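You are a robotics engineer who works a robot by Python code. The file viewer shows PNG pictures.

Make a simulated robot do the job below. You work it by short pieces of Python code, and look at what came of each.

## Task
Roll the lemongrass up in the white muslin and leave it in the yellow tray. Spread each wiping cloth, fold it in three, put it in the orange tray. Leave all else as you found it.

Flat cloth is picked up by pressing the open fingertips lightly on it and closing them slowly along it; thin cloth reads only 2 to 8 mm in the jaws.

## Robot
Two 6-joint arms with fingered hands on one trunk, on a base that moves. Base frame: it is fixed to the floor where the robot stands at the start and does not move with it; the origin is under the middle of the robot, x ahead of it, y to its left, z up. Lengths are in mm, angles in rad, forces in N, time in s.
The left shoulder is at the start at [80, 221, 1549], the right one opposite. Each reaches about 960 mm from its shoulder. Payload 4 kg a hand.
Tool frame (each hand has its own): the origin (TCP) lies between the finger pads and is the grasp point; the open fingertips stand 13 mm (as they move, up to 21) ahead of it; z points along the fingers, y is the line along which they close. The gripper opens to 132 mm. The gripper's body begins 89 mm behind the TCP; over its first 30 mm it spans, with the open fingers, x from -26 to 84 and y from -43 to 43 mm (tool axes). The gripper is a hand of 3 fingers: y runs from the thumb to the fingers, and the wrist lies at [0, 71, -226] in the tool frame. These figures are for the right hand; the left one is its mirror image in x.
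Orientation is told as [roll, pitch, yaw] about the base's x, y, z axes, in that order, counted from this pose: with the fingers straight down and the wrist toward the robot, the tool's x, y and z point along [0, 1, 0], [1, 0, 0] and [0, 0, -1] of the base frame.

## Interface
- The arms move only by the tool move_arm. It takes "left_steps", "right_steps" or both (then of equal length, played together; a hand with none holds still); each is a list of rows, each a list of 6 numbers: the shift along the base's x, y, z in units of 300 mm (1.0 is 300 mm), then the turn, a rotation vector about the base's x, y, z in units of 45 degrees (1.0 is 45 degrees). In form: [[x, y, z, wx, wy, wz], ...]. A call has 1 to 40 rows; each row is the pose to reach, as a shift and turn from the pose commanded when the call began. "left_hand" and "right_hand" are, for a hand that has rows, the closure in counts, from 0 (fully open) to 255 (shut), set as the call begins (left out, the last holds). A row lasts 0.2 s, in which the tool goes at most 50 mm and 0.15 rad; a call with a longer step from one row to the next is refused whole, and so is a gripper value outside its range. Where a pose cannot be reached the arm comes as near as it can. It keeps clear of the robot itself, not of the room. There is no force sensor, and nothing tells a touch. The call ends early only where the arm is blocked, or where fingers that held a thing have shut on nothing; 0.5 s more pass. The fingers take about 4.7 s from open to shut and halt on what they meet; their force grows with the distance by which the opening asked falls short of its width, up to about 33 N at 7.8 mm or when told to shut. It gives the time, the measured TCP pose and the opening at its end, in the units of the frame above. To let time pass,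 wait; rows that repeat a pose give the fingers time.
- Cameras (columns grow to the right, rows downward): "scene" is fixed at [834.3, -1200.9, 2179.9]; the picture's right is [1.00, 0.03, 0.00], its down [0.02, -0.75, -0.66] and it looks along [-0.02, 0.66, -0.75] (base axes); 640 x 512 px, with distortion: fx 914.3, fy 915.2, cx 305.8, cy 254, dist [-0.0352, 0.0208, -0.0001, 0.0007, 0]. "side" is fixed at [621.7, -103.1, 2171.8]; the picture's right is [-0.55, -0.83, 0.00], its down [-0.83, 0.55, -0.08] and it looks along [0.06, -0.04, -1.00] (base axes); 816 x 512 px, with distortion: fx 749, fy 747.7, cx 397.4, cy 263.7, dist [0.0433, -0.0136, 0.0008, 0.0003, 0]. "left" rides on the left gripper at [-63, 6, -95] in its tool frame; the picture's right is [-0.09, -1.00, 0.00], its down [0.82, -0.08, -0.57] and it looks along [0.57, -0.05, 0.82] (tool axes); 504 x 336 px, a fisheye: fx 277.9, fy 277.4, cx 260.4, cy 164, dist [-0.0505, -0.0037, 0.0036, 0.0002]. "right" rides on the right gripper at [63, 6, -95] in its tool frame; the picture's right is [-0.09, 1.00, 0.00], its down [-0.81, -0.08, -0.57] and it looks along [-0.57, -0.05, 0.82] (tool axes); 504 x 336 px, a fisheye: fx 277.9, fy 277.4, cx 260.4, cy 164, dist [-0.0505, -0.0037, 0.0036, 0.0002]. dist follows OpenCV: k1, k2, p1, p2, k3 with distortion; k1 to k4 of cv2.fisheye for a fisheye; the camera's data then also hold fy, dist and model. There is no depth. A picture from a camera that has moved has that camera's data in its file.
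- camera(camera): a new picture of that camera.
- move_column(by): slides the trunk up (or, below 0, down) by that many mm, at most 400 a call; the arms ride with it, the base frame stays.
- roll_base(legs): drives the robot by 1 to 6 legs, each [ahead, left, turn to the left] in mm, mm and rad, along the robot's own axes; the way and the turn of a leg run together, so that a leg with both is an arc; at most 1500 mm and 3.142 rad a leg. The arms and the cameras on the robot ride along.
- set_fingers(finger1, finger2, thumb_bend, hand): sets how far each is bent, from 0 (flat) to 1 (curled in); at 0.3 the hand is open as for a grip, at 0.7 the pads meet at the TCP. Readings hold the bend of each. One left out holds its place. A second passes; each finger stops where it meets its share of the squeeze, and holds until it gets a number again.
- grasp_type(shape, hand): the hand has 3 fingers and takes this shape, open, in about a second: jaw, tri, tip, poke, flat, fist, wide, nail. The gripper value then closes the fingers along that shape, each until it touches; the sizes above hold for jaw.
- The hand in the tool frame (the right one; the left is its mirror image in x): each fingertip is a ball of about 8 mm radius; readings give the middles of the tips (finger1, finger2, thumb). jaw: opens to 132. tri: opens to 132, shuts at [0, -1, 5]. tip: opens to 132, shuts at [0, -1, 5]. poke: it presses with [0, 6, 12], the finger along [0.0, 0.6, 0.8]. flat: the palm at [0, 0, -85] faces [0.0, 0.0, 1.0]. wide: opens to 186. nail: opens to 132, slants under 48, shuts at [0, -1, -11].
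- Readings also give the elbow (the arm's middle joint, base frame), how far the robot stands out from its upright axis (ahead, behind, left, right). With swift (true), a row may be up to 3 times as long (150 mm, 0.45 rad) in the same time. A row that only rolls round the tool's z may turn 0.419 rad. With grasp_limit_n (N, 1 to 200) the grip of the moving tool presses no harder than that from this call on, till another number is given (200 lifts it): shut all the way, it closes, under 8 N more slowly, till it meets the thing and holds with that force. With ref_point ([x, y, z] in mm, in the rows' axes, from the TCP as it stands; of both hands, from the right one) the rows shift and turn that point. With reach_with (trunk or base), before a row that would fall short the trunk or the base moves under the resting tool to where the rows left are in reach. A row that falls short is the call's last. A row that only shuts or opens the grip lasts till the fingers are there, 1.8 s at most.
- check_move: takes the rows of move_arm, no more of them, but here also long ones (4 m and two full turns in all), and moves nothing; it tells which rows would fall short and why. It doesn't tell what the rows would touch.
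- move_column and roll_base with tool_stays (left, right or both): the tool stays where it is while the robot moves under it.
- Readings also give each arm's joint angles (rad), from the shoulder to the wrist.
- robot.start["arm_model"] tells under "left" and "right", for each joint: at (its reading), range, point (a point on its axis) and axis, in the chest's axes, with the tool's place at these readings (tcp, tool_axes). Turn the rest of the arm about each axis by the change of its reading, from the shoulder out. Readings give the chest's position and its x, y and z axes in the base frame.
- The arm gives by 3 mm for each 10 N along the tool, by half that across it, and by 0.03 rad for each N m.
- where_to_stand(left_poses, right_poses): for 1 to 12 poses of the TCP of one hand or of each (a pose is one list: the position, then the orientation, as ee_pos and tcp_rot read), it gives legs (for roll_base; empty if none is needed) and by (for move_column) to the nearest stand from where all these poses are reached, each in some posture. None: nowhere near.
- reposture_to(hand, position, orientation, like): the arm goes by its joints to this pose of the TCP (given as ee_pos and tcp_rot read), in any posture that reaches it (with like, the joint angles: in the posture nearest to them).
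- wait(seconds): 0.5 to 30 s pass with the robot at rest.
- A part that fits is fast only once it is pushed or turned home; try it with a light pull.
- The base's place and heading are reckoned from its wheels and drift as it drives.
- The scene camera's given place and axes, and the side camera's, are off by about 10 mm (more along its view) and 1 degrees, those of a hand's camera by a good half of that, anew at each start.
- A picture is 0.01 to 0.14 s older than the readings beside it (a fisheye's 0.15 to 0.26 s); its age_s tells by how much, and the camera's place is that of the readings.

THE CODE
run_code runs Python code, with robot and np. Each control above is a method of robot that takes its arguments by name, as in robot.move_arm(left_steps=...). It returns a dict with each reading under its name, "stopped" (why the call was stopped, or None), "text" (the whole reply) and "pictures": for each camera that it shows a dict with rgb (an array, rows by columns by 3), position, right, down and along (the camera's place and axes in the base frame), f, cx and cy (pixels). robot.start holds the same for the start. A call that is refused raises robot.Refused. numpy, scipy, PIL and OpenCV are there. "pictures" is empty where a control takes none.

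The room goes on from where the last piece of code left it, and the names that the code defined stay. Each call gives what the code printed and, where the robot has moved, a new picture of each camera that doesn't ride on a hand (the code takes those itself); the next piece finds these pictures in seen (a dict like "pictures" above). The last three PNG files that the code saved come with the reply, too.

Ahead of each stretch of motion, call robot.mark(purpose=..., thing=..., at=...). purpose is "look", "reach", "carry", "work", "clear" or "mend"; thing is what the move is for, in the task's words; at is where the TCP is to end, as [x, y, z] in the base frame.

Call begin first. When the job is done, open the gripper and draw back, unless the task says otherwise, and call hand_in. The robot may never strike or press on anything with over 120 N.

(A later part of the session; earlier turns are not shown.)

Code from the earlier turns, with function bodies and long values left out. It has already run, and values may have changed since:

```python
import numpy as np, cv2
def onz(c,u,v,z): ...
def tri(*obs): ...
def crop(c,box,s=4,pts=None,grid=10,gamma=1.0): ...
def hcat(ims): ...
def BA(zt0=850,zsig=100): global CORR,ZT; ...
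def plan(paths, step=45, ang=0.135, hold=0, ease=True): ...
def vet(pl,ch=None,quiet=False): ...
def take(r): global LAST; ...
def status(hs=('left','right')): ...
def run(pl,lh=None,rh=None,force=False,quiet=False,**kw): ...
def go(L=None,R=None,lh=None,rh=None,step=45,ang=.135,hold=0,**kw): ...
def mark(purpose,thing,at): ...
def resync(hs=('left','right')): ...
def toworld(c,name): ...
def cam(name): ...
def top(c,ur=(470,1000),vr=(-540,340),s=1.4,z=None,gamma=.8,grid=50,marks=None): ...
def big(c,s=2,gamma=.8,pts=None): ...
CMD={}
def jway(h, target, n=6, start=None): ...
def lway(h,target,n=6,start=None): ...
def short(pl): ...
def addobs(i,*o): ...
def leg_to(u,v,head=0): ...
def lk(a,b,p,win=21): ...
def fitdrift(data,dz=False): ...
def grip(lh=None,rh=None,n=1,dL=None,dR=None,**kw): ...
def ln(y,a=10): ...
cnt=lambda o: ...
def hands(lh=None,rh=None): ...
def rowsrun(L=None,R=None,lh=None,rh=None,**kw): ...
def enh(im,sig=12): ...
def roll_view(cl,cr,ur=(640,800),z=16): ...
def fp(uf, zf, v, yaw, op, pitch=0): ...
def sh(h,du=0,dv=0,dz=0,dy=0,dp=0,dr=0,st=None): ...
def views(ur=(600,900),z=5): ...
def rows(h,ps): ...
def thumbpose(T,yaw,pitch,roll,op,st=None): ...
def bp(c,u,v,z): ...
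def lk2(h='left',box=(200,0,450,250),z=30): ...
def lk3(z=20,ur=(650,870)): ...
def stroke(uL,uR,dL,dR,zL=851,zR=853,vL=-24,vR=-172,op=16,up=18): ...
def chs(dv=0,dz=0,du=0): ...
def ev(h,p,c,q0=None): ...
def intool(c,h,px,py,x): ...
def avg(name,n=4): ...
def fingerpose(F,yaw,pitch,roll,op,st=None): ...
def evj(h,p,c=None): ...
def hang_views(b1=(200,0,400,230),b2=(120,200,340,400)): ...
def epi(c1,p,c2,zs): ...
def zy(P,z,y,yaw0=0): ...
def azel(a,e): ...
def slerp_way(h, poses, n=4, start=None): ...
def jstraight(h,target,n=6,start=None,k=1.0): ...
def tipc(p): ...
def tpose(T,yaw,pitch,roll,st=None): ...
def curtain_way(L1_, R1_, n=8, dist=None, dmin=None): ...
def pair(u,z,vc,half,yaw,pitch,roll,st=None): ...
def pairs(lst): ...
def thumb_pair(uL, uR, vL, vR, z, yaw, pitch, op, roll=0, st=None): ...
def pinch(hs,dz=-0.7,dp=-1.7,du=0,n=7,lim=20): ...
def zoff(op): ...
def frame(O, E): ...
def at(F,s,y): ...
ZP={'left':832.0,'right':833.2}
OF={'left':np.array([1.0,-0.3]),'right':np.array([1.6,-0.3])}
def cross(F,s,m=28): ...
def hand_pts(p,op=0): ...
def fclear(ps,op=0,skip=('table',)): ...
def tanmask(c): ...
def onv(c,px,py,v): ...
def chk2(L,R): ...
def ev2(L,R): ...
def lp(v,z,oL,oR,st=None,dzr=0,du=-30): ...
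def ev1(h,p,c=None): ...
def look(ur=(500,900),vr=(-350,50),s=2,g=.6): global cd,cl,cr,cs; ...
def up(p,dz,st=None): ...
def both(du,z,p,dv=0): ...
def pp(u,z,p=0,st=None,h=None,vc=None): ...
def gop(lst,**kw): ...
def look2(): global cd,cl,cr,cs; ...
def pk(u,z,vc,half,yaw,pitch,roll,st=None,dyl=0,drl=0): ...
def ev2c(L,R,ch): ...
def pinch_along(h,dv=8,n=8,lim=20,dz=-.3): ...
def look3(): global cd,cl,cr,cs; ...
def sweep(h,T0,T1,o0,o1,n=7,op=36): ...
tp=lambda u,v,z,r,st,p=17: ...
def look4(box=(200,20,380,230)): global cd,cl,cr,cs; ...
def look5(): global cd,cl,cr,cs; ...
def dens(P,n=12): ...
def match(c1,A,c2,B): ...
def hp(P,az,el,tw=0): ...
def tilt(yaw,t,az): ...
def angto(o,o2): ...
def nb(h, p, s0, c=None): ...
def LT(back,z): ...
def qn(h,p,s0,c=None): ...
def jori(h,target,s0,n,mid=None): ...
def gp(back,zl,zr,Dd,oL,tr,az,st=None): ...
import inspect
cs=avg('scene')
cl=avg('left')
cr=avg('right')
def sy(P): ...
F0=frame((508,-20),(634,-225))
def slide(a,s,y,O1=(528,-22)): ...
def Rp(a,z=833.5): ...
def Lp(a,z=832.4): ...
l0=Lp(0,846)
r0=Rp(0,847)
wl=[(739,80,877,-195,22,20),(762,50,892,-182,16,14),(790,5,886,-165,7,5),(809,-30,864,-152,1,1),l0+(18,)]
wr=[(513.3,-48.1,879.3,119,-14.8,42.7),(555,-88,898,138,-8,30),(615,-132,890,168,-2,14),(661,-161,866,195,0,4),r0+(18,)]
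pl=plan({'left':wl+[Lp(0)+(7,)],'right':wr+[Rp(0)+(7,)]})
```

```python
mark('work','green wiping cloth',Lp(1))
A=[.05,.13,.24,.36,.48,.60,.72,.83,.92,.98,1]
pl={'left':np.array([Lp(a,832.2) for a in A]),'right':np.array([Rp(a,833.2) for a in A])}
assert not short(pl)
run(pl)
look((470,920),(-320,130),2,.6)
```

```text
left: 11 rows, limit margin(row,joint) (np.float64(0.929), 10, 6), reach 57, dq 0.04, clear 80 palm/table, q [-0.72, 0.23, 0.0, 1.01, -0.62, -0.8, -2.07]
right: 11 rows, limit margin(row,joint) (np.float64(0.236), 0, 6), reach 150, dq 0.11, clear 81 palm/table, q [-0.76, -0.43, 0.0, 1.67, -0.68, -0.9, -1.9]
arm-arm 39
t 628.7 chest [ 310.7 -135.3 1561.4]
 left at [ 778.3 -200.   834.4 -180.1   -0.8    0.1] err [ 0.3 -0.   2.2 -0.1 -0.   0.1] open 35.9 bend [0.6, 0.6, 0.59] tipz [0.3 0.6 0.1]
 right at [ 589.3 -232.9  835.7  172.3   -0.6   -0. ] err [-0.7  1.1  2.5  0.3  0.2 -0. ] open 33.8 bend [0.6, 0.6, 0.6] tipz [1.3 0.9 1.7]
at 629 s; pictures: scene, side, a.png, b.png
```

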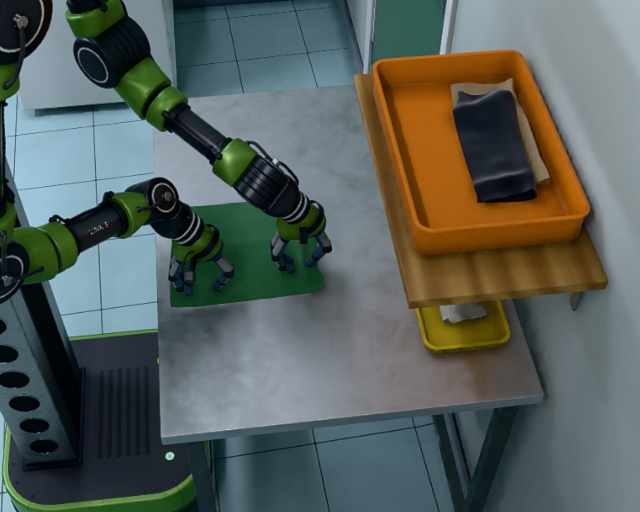

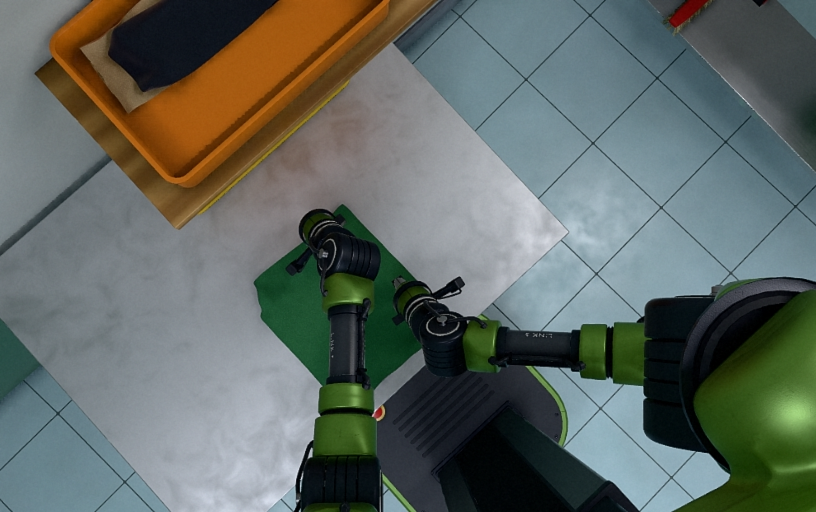

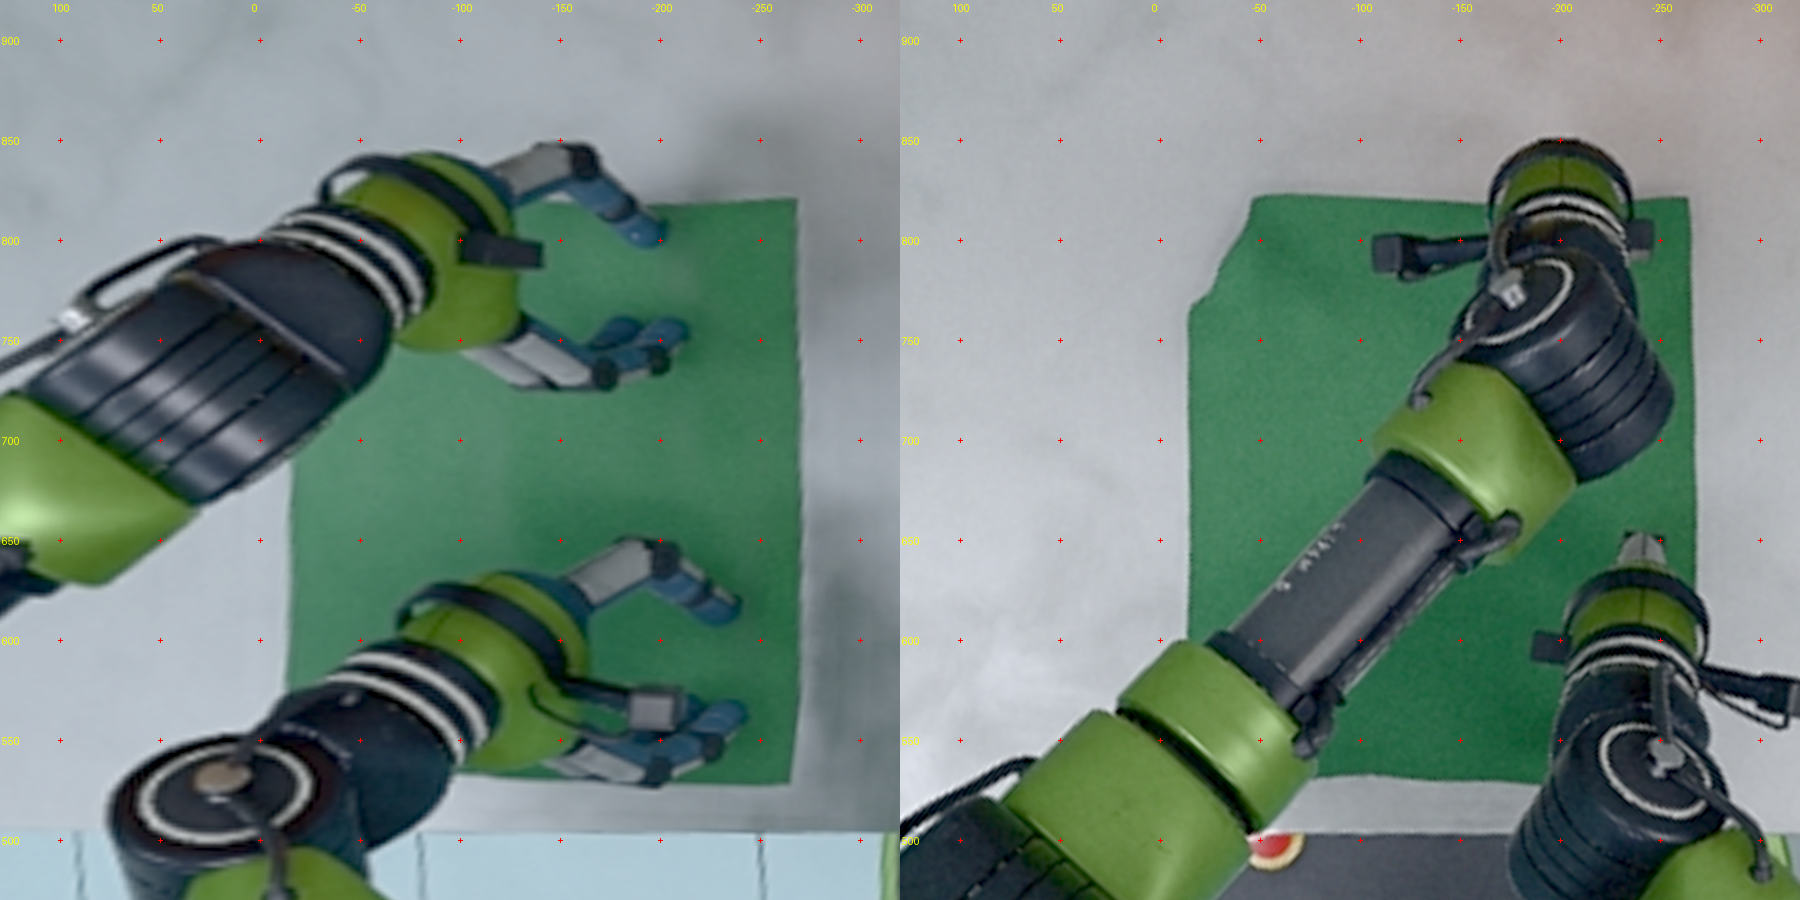

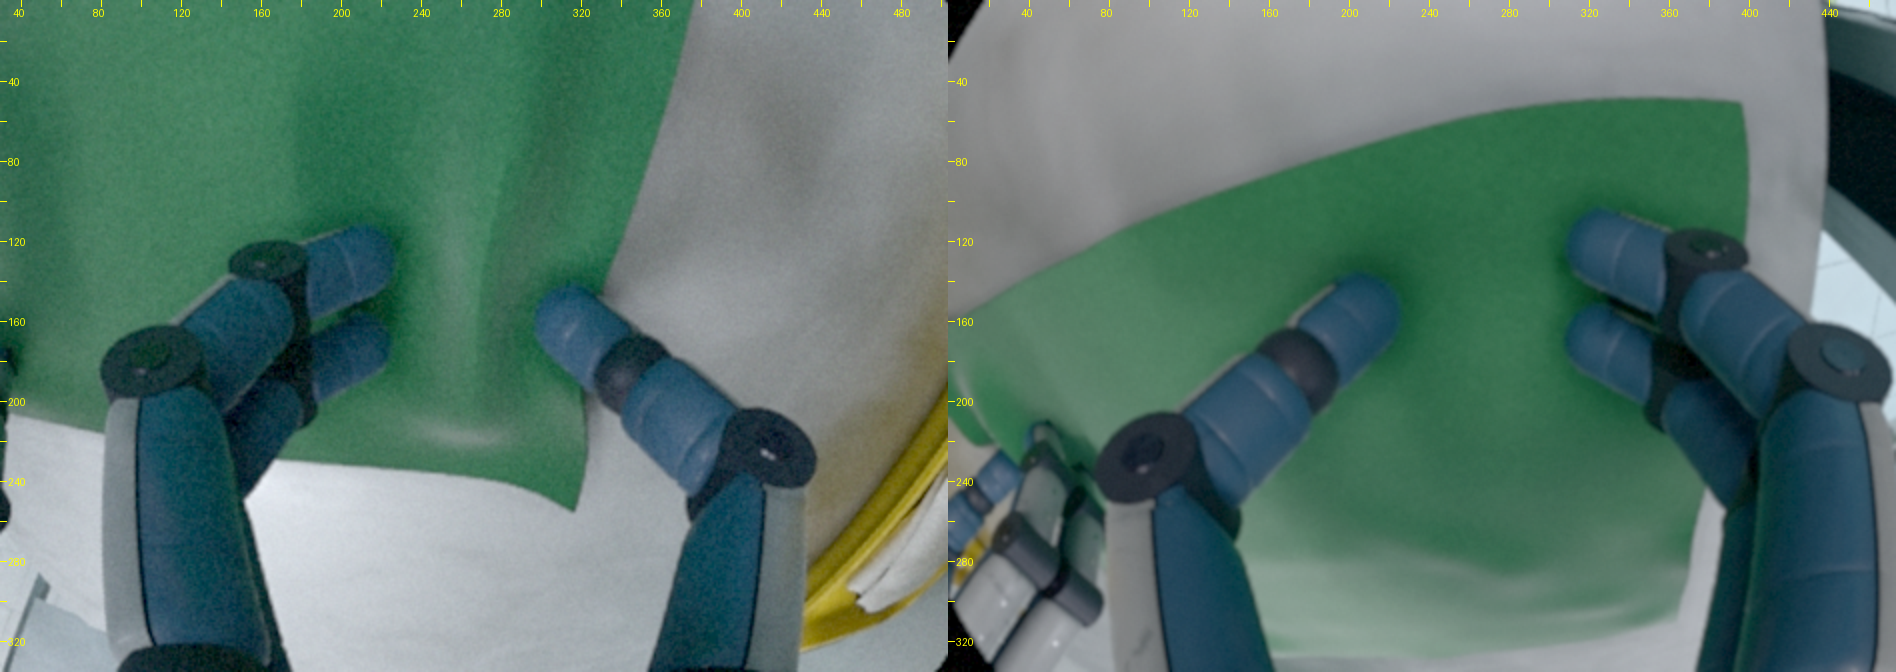

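```python
F=frame((530,-14),(528,-267));PL,PR=cross(F,93);print(PL,PR,F[3:])
mark('reach','green wiping cloth',PL)
wl=[(777,-199,846,-180,-.8,0,14),(745,-165,872,-180,0,0),(660,-78,872,-180,0,0),tuple(up(PL,18)[:6])+(25,)]
wr=[(590,-234,846,172,-.8,0,14),(600,-236,856,175,-.8,0),(614,-238,857,178,-.8,0),tuple(up(PR,18)[:6])+(25,)]
pl=plan({'left':wl,'right':wr});assert not short(pl)
run(pl)
look((470,920),(-320,130),2,.6)
```

```text
[ 621.8  -42.4  832.  -180.5   -0.8    0. ] [ 619.6 -239.4  833.2  179.5   -0.8    0. ] (np.float64(253.00790501484337), np.float64(-0.45292162896120153))
left: 8 rows, limit margin(row,joint) (np.float64(0.755), 7, 1), reach 67, dq 0.22, clear 93 palm/table, q [-0.65, -0.4, 0.0, 1.71, -0.55, -0.81, -2.21]
right: 8 rows, limit margin(row,joint) (np.float64(0.704), 1, 1), reach 195, dq 0.09, clear 93 palm/table, q [-0.61, -0.42, 0.0, 1.72, -0.54, -0.8, -2.24]
arm-arm 23
t 631.5 chest [ 310.5 -134.8 1561.4]
 left at [ 621.   -41.9  850.9 -180.2   -0.9   -0.2] err [-0.7  0.5  0.9  0.2 -0.1 -0.2] open 33.1 bend [0.6, 0.6, 0.6] tipz [16.8 17.2 16.5]
 right at [ 617.5 -238.9  852.1  179.8   -0.7    0. ] err [-2.1  0.6  0.9  0.2  0.1  0. ] open 33.6 bend [0.6, 0.6, 0.6] tipz [16.5 17.3 18.1]
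at 632 s; pictures: scene, side, a.png, b.png
```

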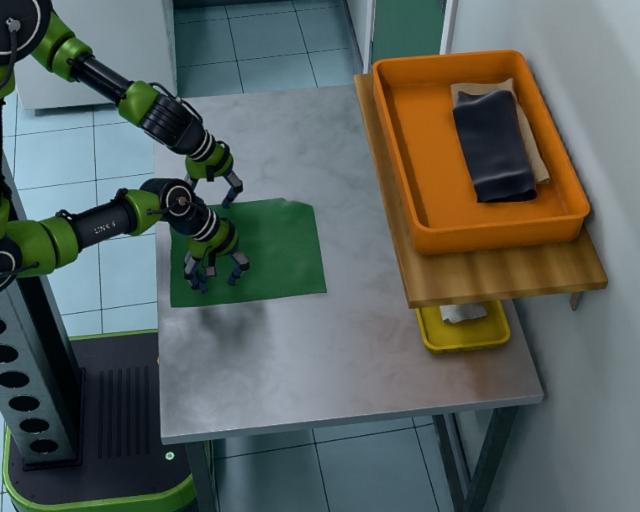

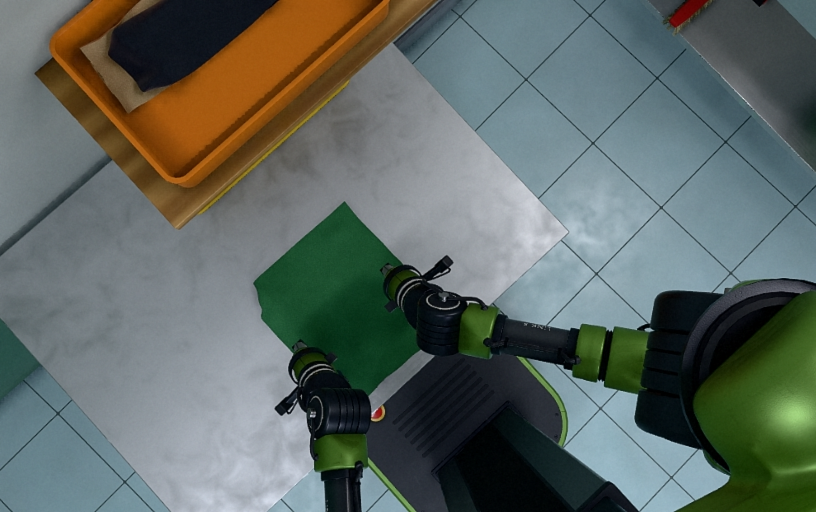

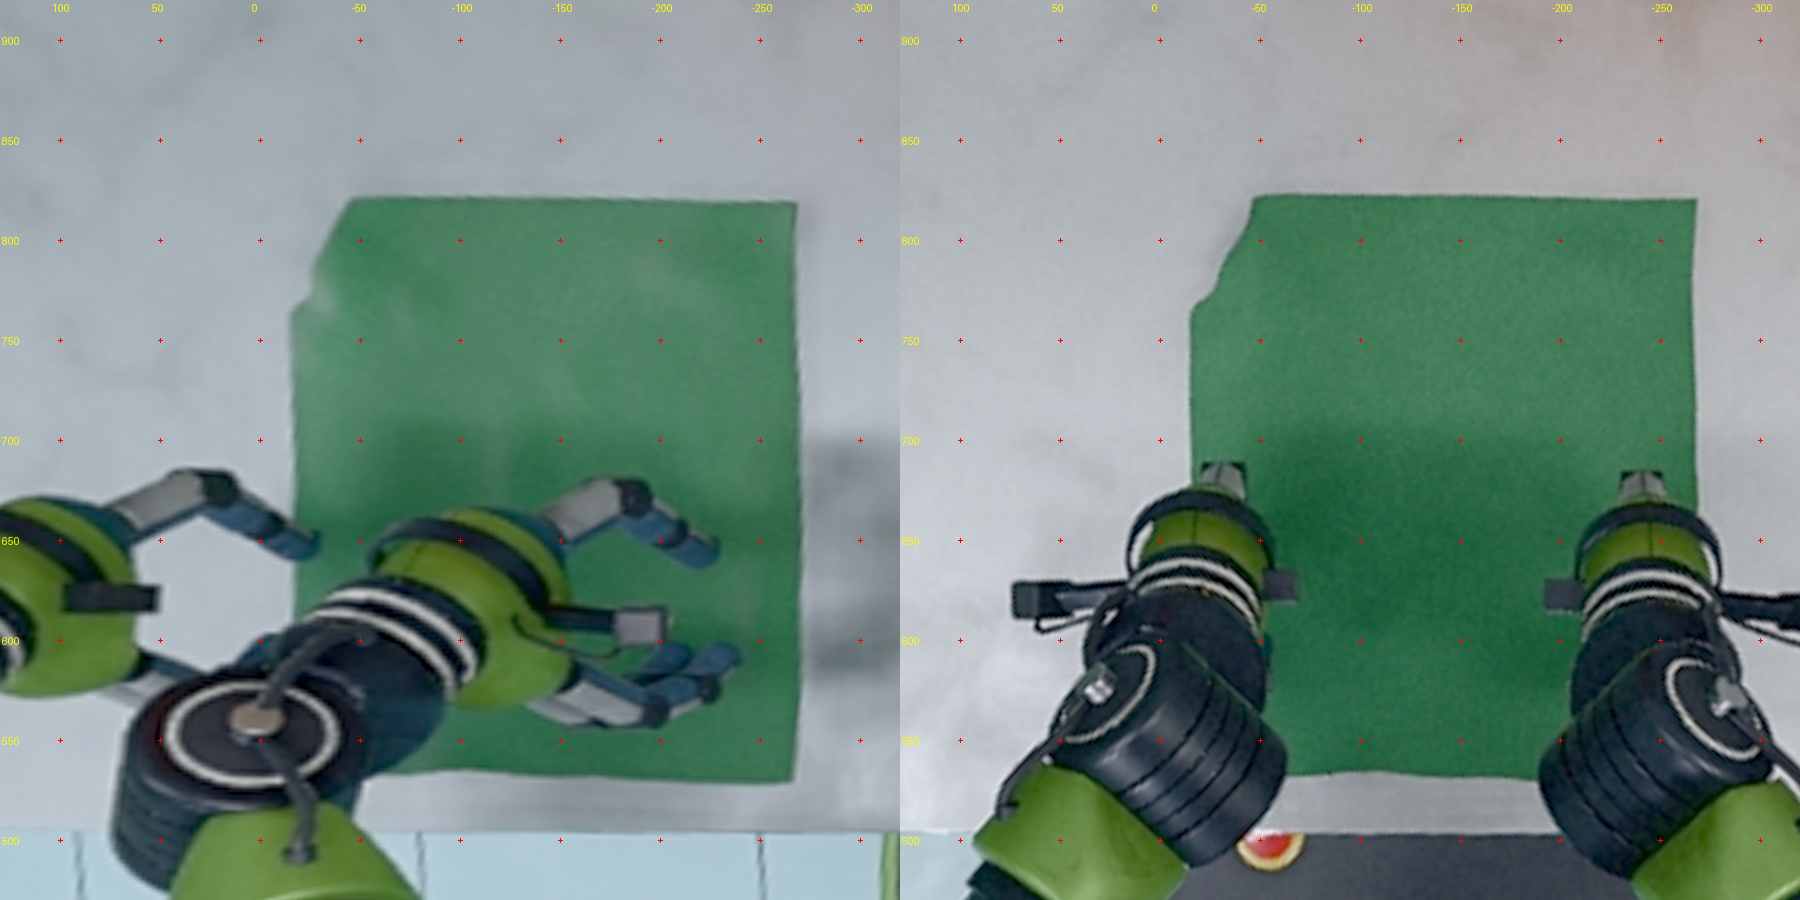

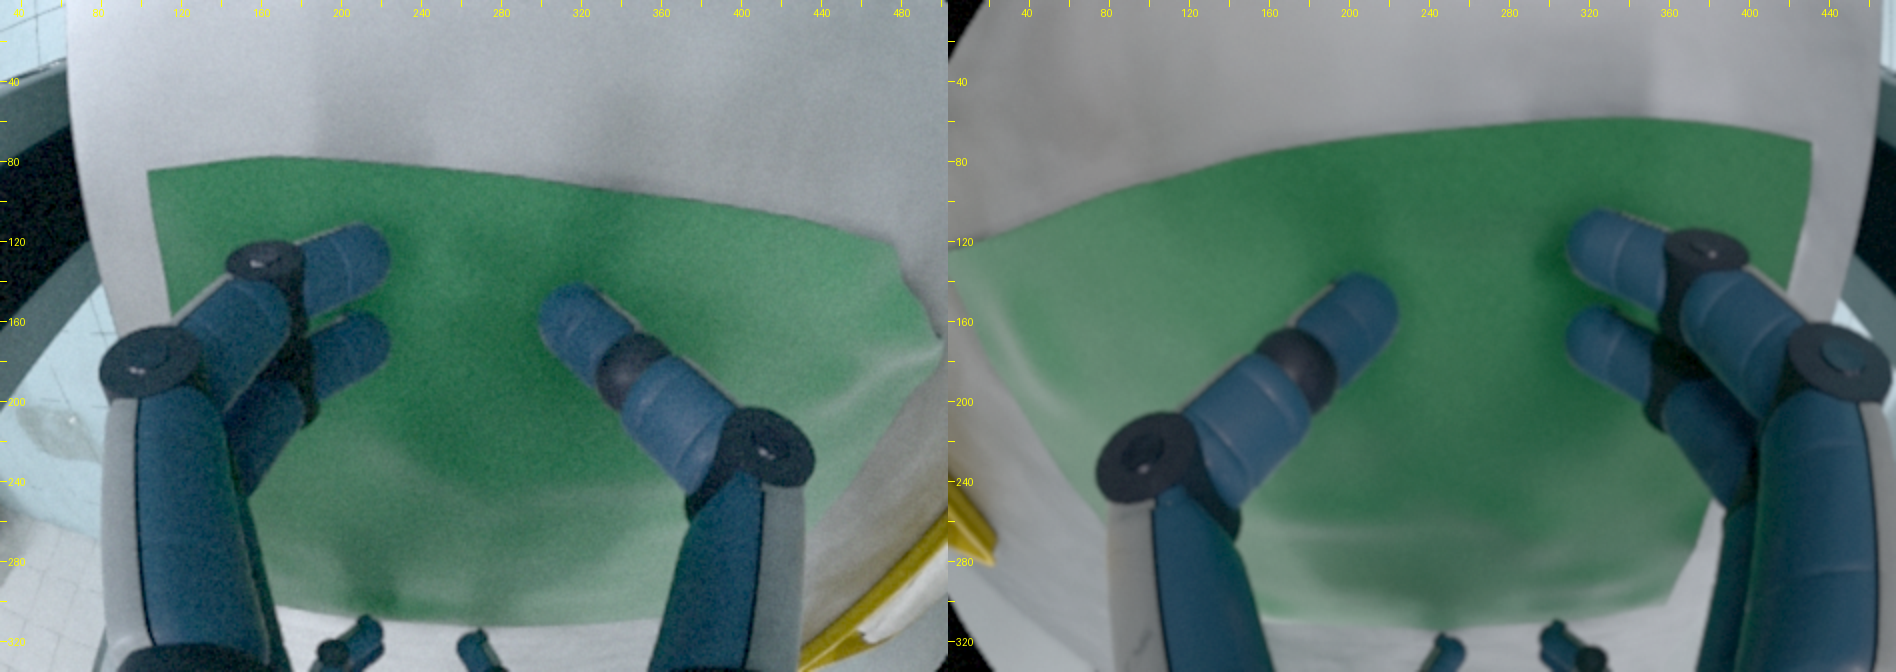

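```python
O=onz(cl,103,85,ZT+1)[:2];E=onz(cr,431,71,ZT+1)[:2];print(O,E)
F=frame((O+[531,-15])/2,(E+[529,-268])/2);PL,PR=cross(F,93);print(PL,PR,F[3:])
assert np.linalg.norm(PL[:2]-CMD['left'][:2])<8 and np.linalg.norm(PR[:2]-CMD['right'][:2])<8
mark('reach','green wiping cloth',PL)
go(L=[tuple(up(PL,6)[:6])+(12,),tuple(PL)+(6,)],R=[tuple(up(PR,6)[:6])+(12,),tuple(PR)+(6,)])
```

```text
[531.5 -20.3] [ 528.3 -267.3]
[ 623.   -46.3  832.  -180.6   -0.8    0. ] [ 620.3 -240.3  833.2  179.4   -0.8    0. ] (np.float64(249.99810809893629), np.float64(-0.6003996706446144))
left: 3 rows, limit margin(row,joint) (np.float64(0.77), 0, 1), reach 174, dq 0.03, clear 80 palm/table, q [-0.66, -0.37, 0.0, 1.63, -0.58, -0.78, -2.17]
right: 3 rows, limit margin(row,joint) (np.float64(0.743), 0, 1), reach 179, dq 0.02, clear 81 palm/table, q [-0.61, -0.4, 0.0, 1.65, -0.56, -0.75, -2.21]
arm-arm 69
t 632.7 chest [ 309.4 -134.7 1561.6]
 left at [ 622.8  -46.4  835.  -180.7   -0.6   -0.2] err [-0.2 -0.1  3.  -0.1  0.2 -0.2] open 34.0 bend [0.6, 0.6, 0.6] tipz [0.8 1.2 0.4]
 right at [ 618.6 -239.3  835.7  179.7   -0.5    0. ] err [-1.7  1.   2.5  0.3  0.3  0. ] open 33.8 bend [0.6, 0.6, 0.6] tipz [0.7 0.9 1.8]
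at 633 s; pictures: scene, side
```

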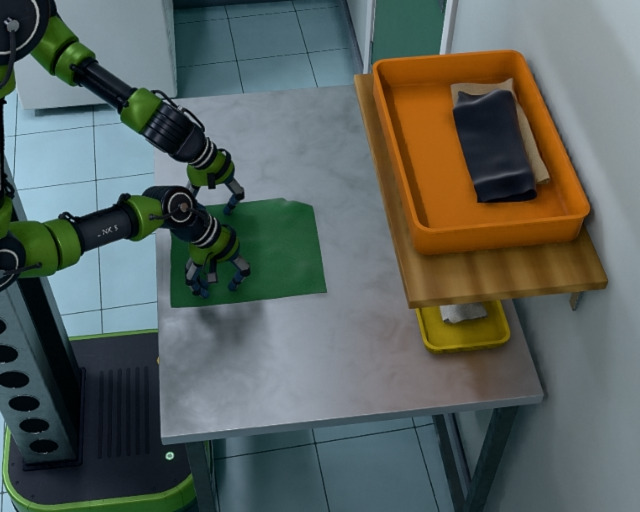

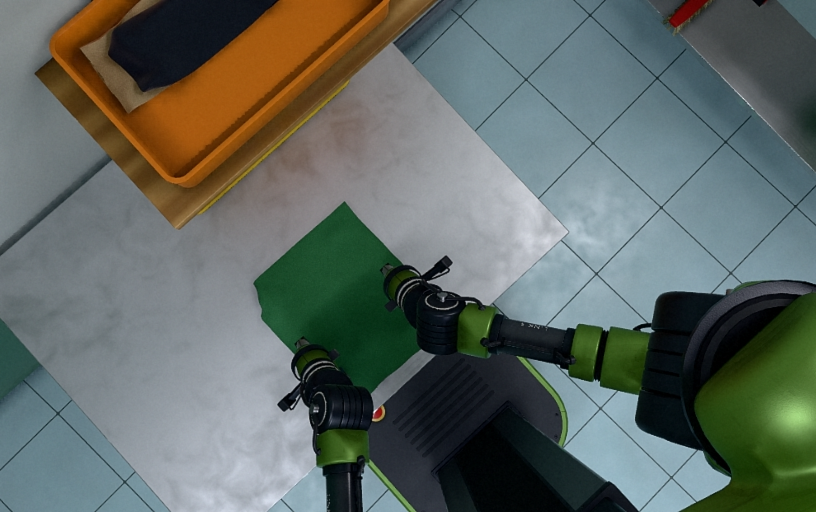

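```python
mark('work','green wiping cloth',PL)
pinch(('left','right'),dz=0,dp=-.6,n=8)
look((500,860),(-310,30),2.4,.6)
```

```text
left: 8 rows, limit margin(row,joint) (np.float64(0.788), 0, 1), reach 173, dq 0.00, clear 80 palm/table, q [-0.65, -0.36, 0.0, 1.63, -0.56, -0.78, -2.19]
right: 8 rows, limit margin(row,joint) (np.float64(0.76), 0, 1), reach 178, dq 0.00, clear 81 palm/table, q [-0.6, -0.39, 0.0, 1.65, -0.54, -0.76, -2.23]
arm-arm 68
t 635.0 chest [ 309.9 -134.8 1561.4]
 left at [ 623.5  -47.1  835.8 -180.7   -1.2   -0.3] err [ 0.5 -0.8  3.8 -0.1  0.2 -0.3] open 0.0 bend [0.71, 0.71, 0.7] tipz [-0.7  0.3  1.7]
 right at [ 618.9 -238.5  836.1  179.7   -1.2    0.2] err [-1.5  1.8  2.9  0.3  0.2  0.2] open 0.0 bend [0.71, 0.71, 0.7] tipz [-0.  -0.3  2. ]
at 635 s; pictures: scene, side, a.png, b.png
```

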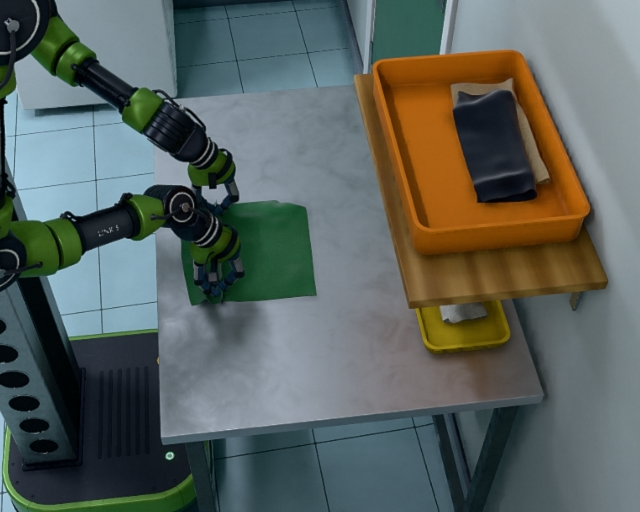

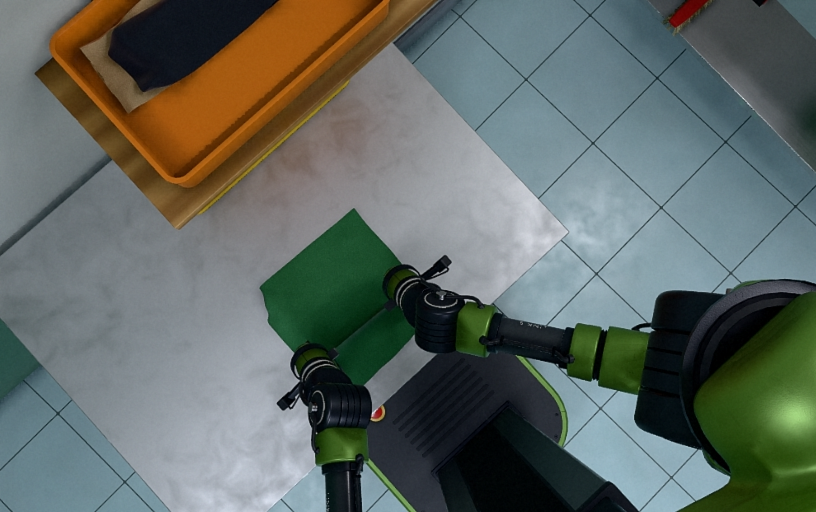

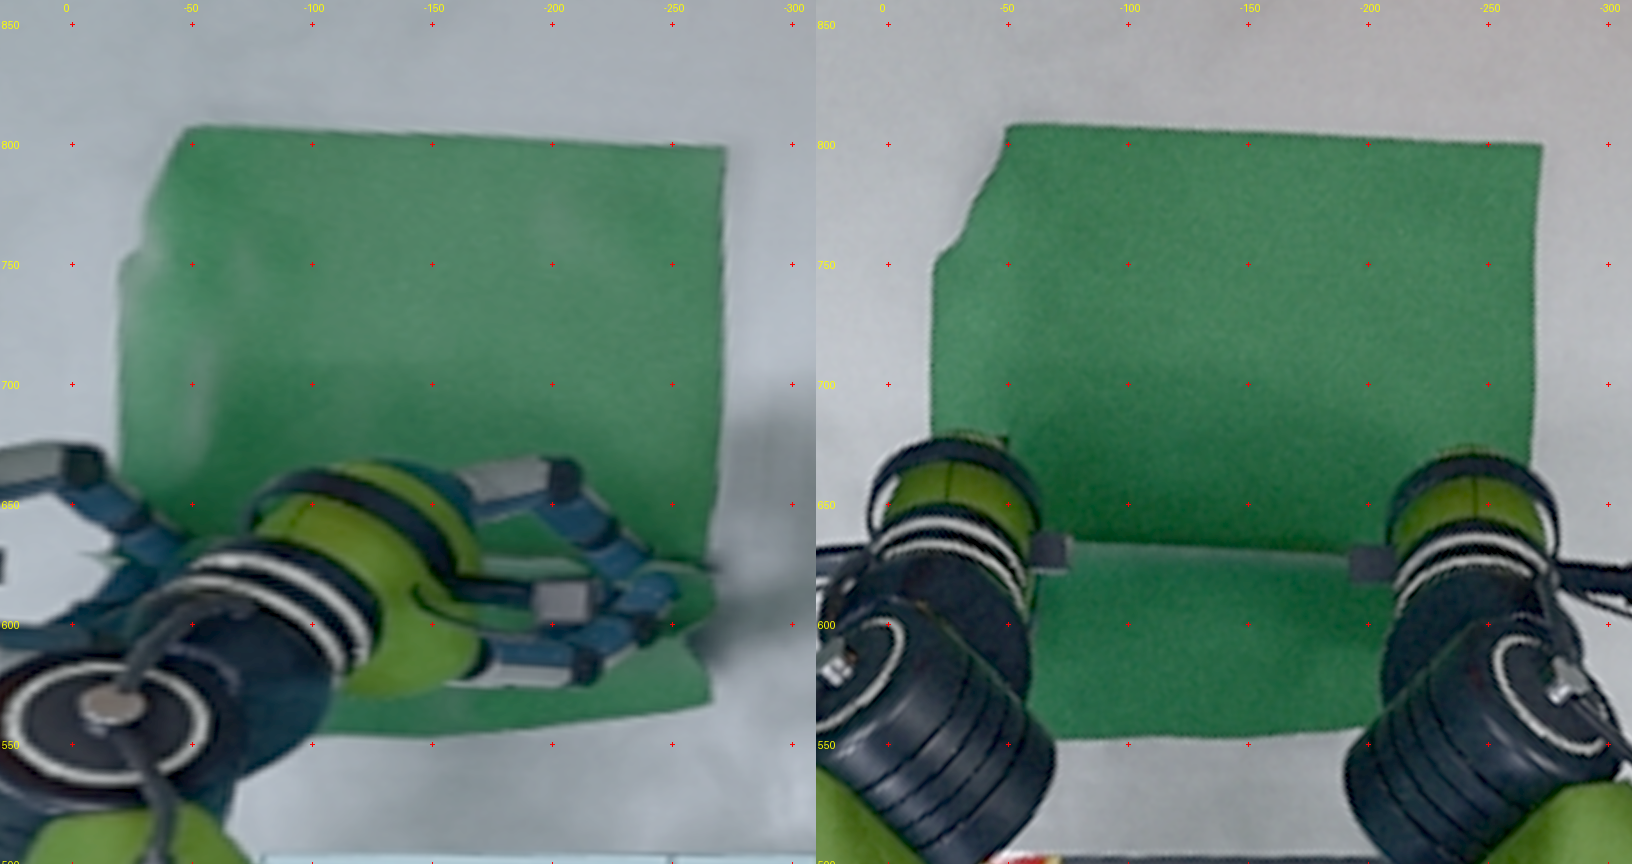

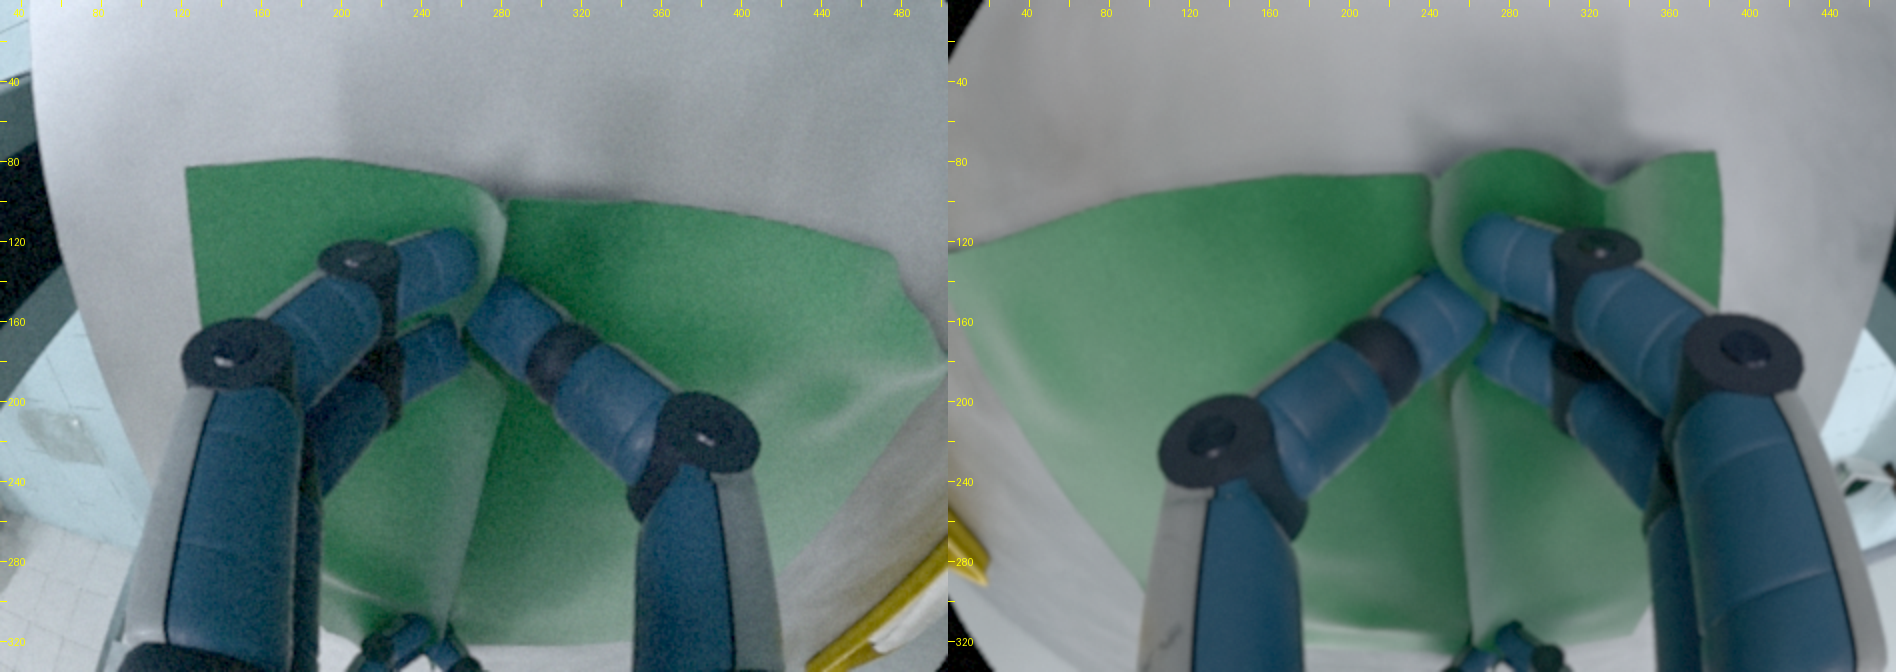

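```python
HALF=96.6;VC=-143
mark('work','green wiping cloth',pp(662,1038)[0])
gop([pp(625,850,-.6,10),pp(640,920,0,28),pp(658,1000,0,30),pp(662,1038,0,18)])
look2()
```

```text
left: 10 rows, limit margin(row,joint) (np.float64(0.34), 9, 3), reach 181, dq 0.09, clear 89 palm/table, q [-0.57, -0.35, 0.0, 2.23, -0.37, -1.29, -2.57]
right: 10 rows, limit margin(row,joint) (np.float64(0.32), 9, 3), reach 186, dq 0.09, clear 90 palm/table, q [-0.51, -0.38, 0.0, 2.25, -0.33, -1.26, -2.63]
arm-arm 54
t 637.6 chest [ 310.7 -134.8 1561.4]
 left at [ 661.1  -46.7 1038.3 -180.1   -0.3    0. ] err [-0.6 -0.3  0.3 -0.1 -0.3  0. ] open 0.0 bend [0.71, 0.71, 0.7] tipz [201.8 202.6 204.3]
 right at [ 659.2 -238.5 1039.6  180.2   -0.1    0.1] err [-1.5  1.1  1.   0.2 -0.1  0.1] open 0.0 bend [0.71, 0.71, 0.7] tipz [204.1 203.2 206.3]
at 638 s; pictures: scene, side, a.png, b.png
```

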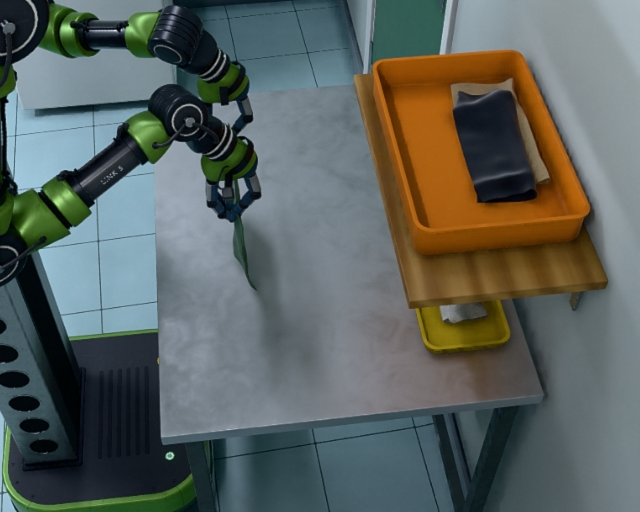

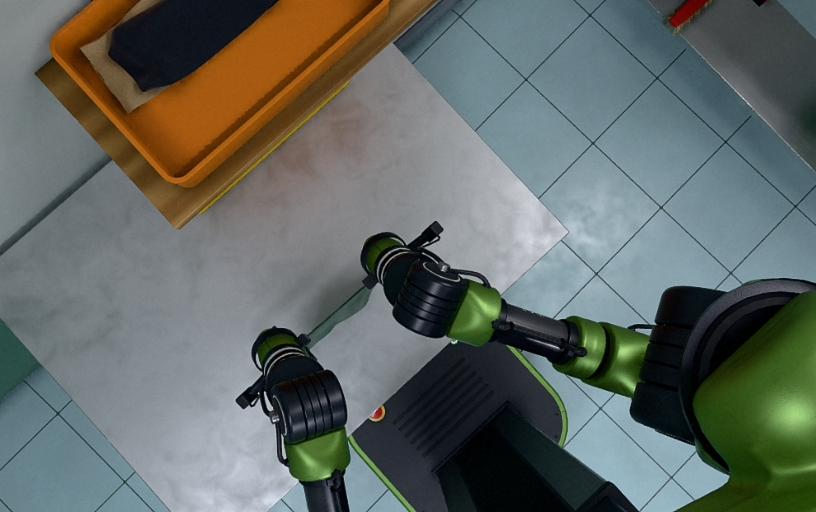

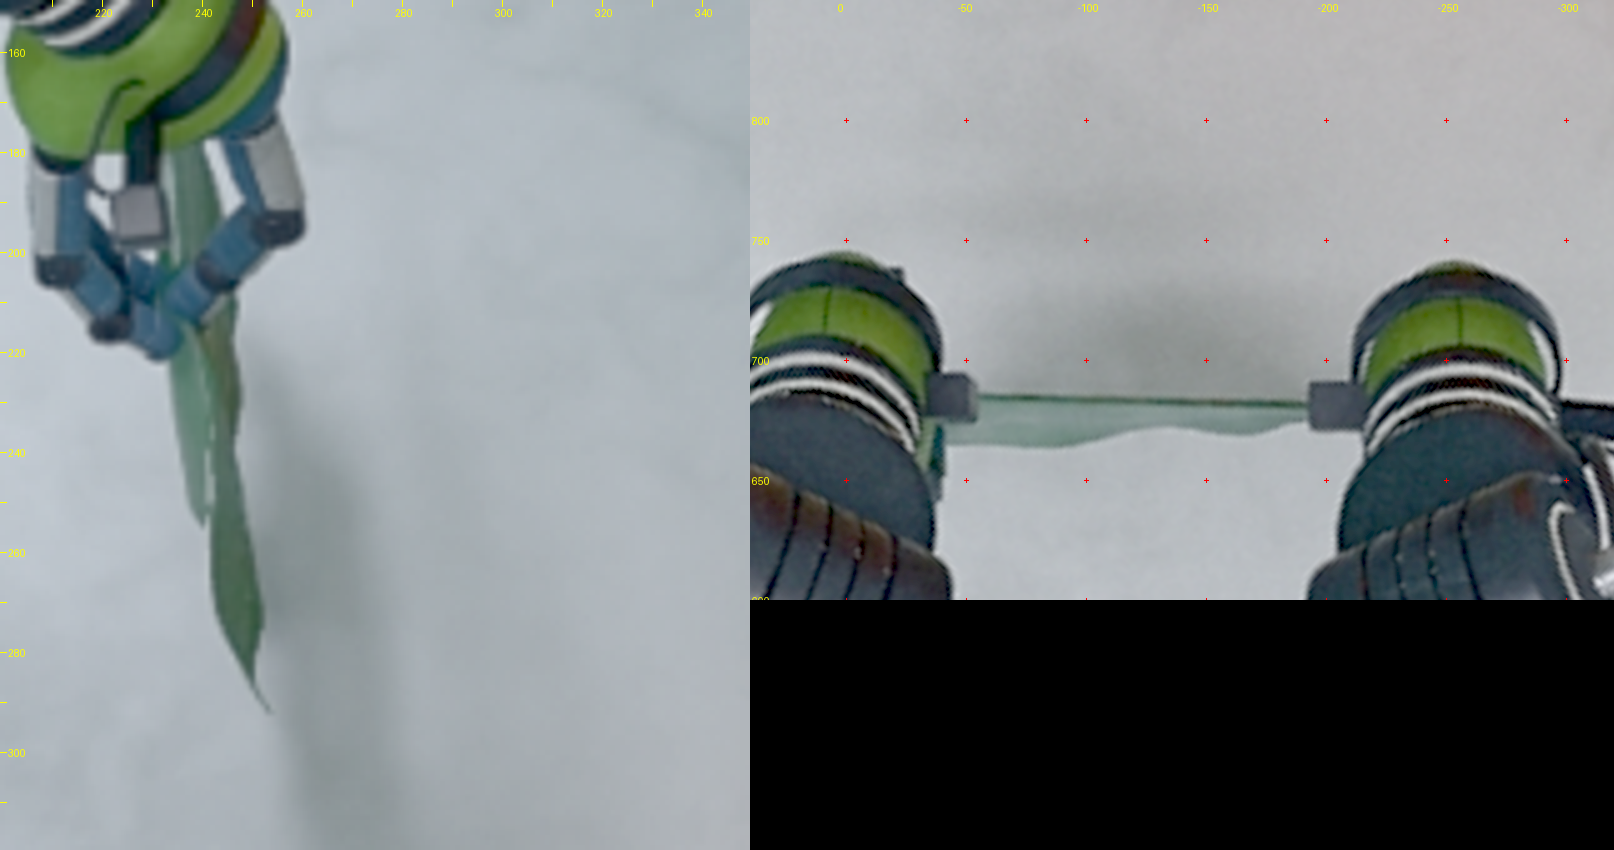

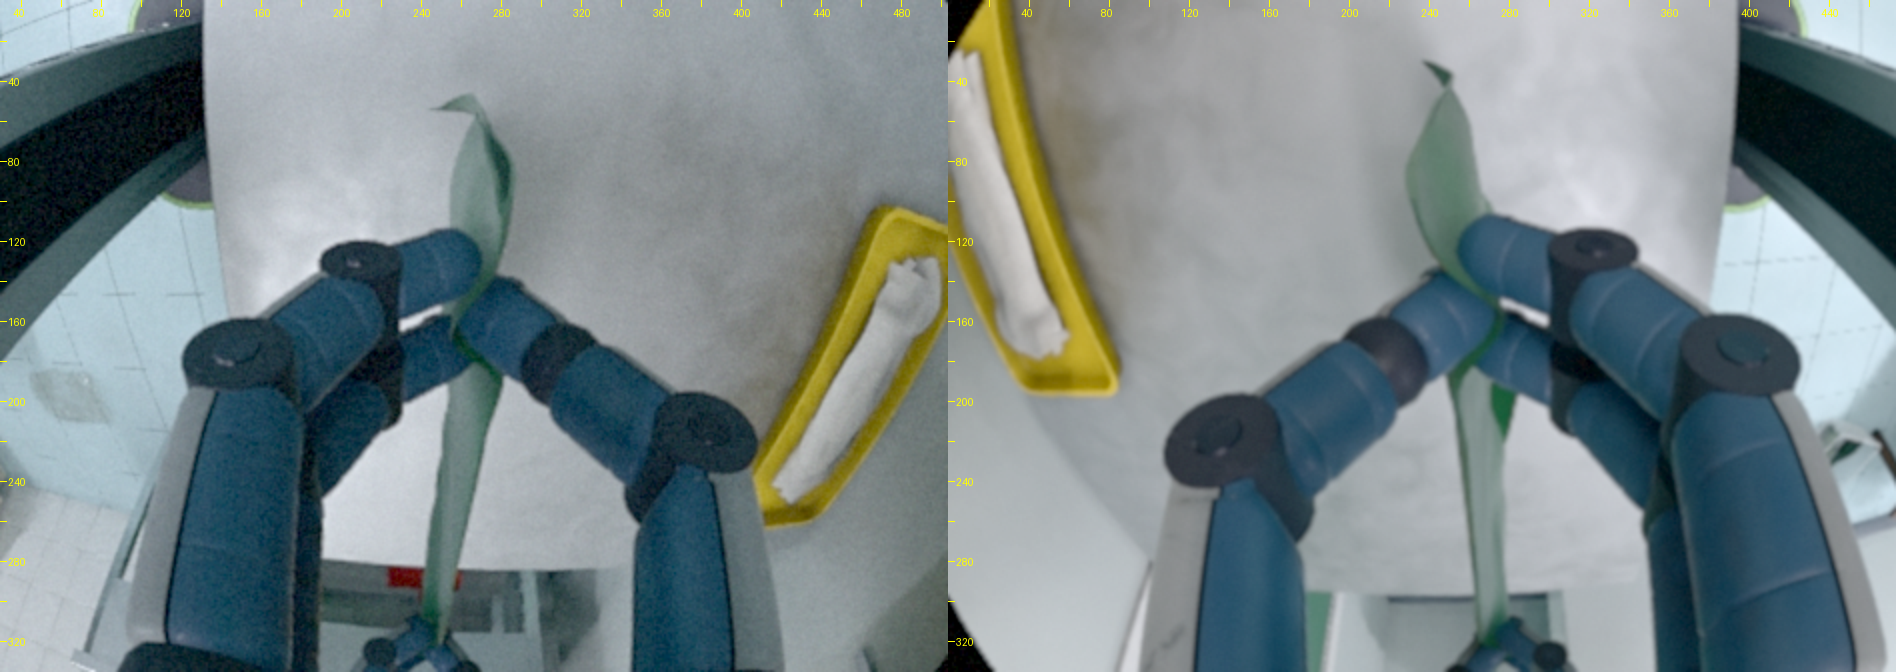

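```python
print(tri((cs,253.5,292.3),(cr,236.5,30)))
for z in (0,5,10,20): print(z,onz(cl,244,53.5,ZT+z),onz(cl,266,47,ZT+z),onz(cr,236.5,30,ZT+z),onz(cr,252,37,ZT+z))
hcat([crop(cl,(220,25,320,125),8,gamma=.7),crop(cr,(200,10,300,110),8,gamma=.7)]).save('a.png')
```

```text
(array([ 684.7, -267.8,  844.5]), [1.5, 1.5])
0 [642.4 -49.1 821.9] [666.8 -39.  821.9] [ 688.7 -264.9  821.9] [ 672.5 -254.8  821.9]
5 [642.6 -48.  826.9] [666.5 -38.1 826.9] [ 688.2 -265.5  826.9] [ 672.2 -255.5  826.9]
10 [642.7 -46.8 831.9] [666.3 -37.1 831.9] [ 687.6 -266.1  831.9] [ 671.9 -256.3  831.9]
20 [643.1 -44.6 841.9] [665.9 -35.2 841.9] [ 686.5 -267.3  841.9] [ 671.3 -257.8  841.9]
at 638 s; pictures: a.png
```

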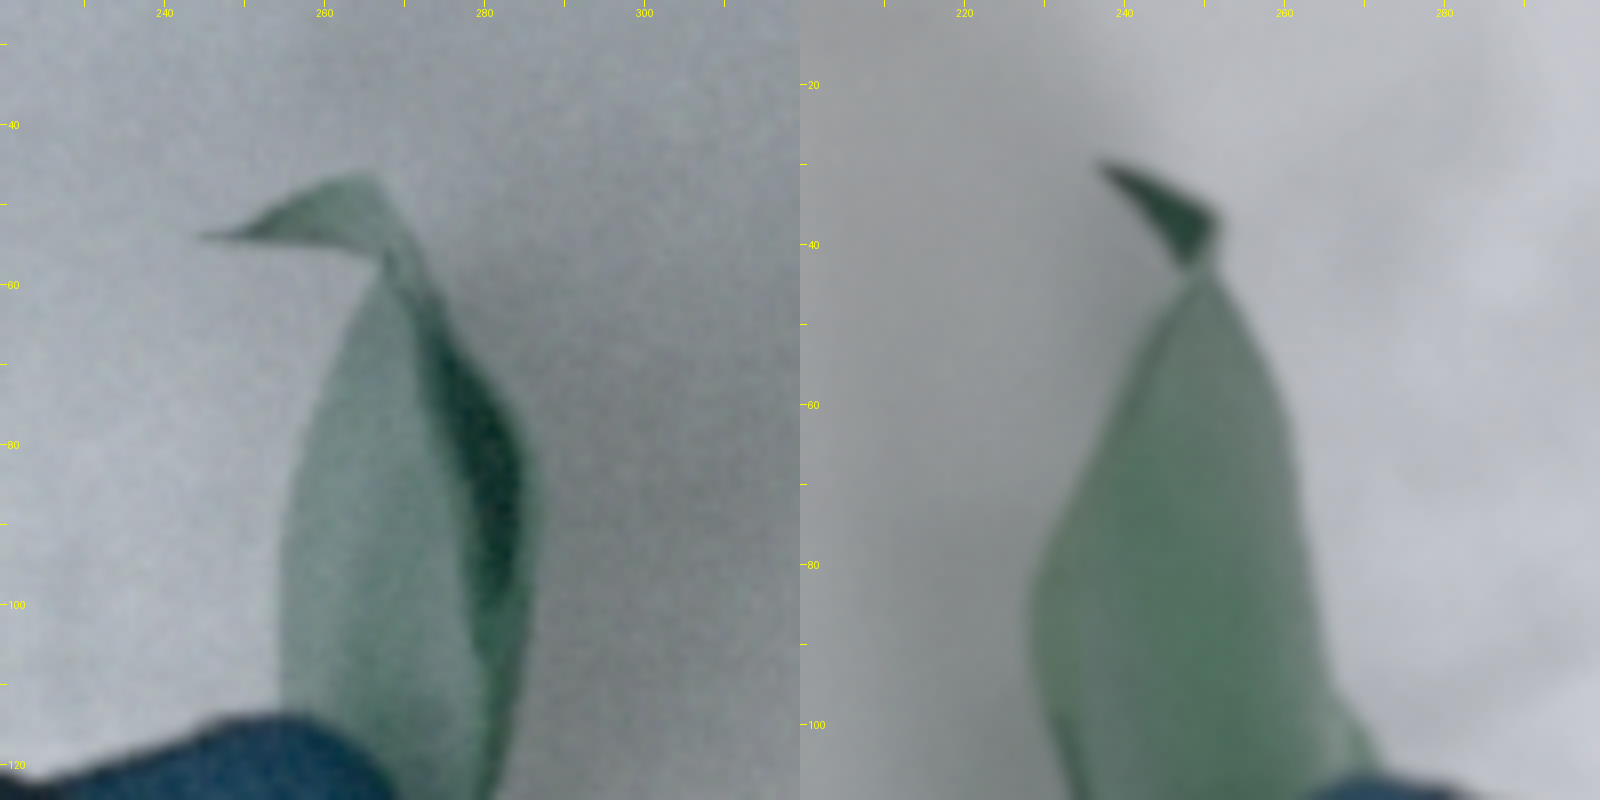

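```python
mark('work','green wiping cloth',pp(724,978)[0])
gop([pp(672,1020,0,14),pp(697,1005,0,14),pp(726,978,0,16)])
look2()
```

```text
left: 7 rows, limit margin(row,joint) (np.float64(0.374), 6, 6), reach 253, dq 0.05, clear 123 palm/shelf, q [-0.46, -0.22, 0.0, 1.94, -0.32, -1.11, -2.63]
right: 7 rows, limit margin(row,joint) (np.float64(0.316), 6, 6), reach 259, dq 0.05, clear 123 palm/shelf, q [-0.41, -0.24, 0.0, 1.96, -0.29, -1.09, -2.69]
arm-arm 53
t 640.3 chest [ 311.4 -134.7 1561.4]
 left at [ 725.6  -46.3  978.9 -180.1   -0.1   -0.1] err [-0.1  0.1  0.9 -0.1 -0.1 -0.1] open 0.0 bend [0.71, 0.71, 0.7] tipz [142.3 143.3 144.9]
 right at [ 723.3 -238.2  979.2  180.2   -0.1    0.1] err [-1.4  1.4  0.6  0.2 -0.1  0.1] open 0.0 bend [0.72, 0.71, 0.7] tipz [143.7 142.8 145.9]
at 641 s; pictures: scene, side, a.png, b.png
```

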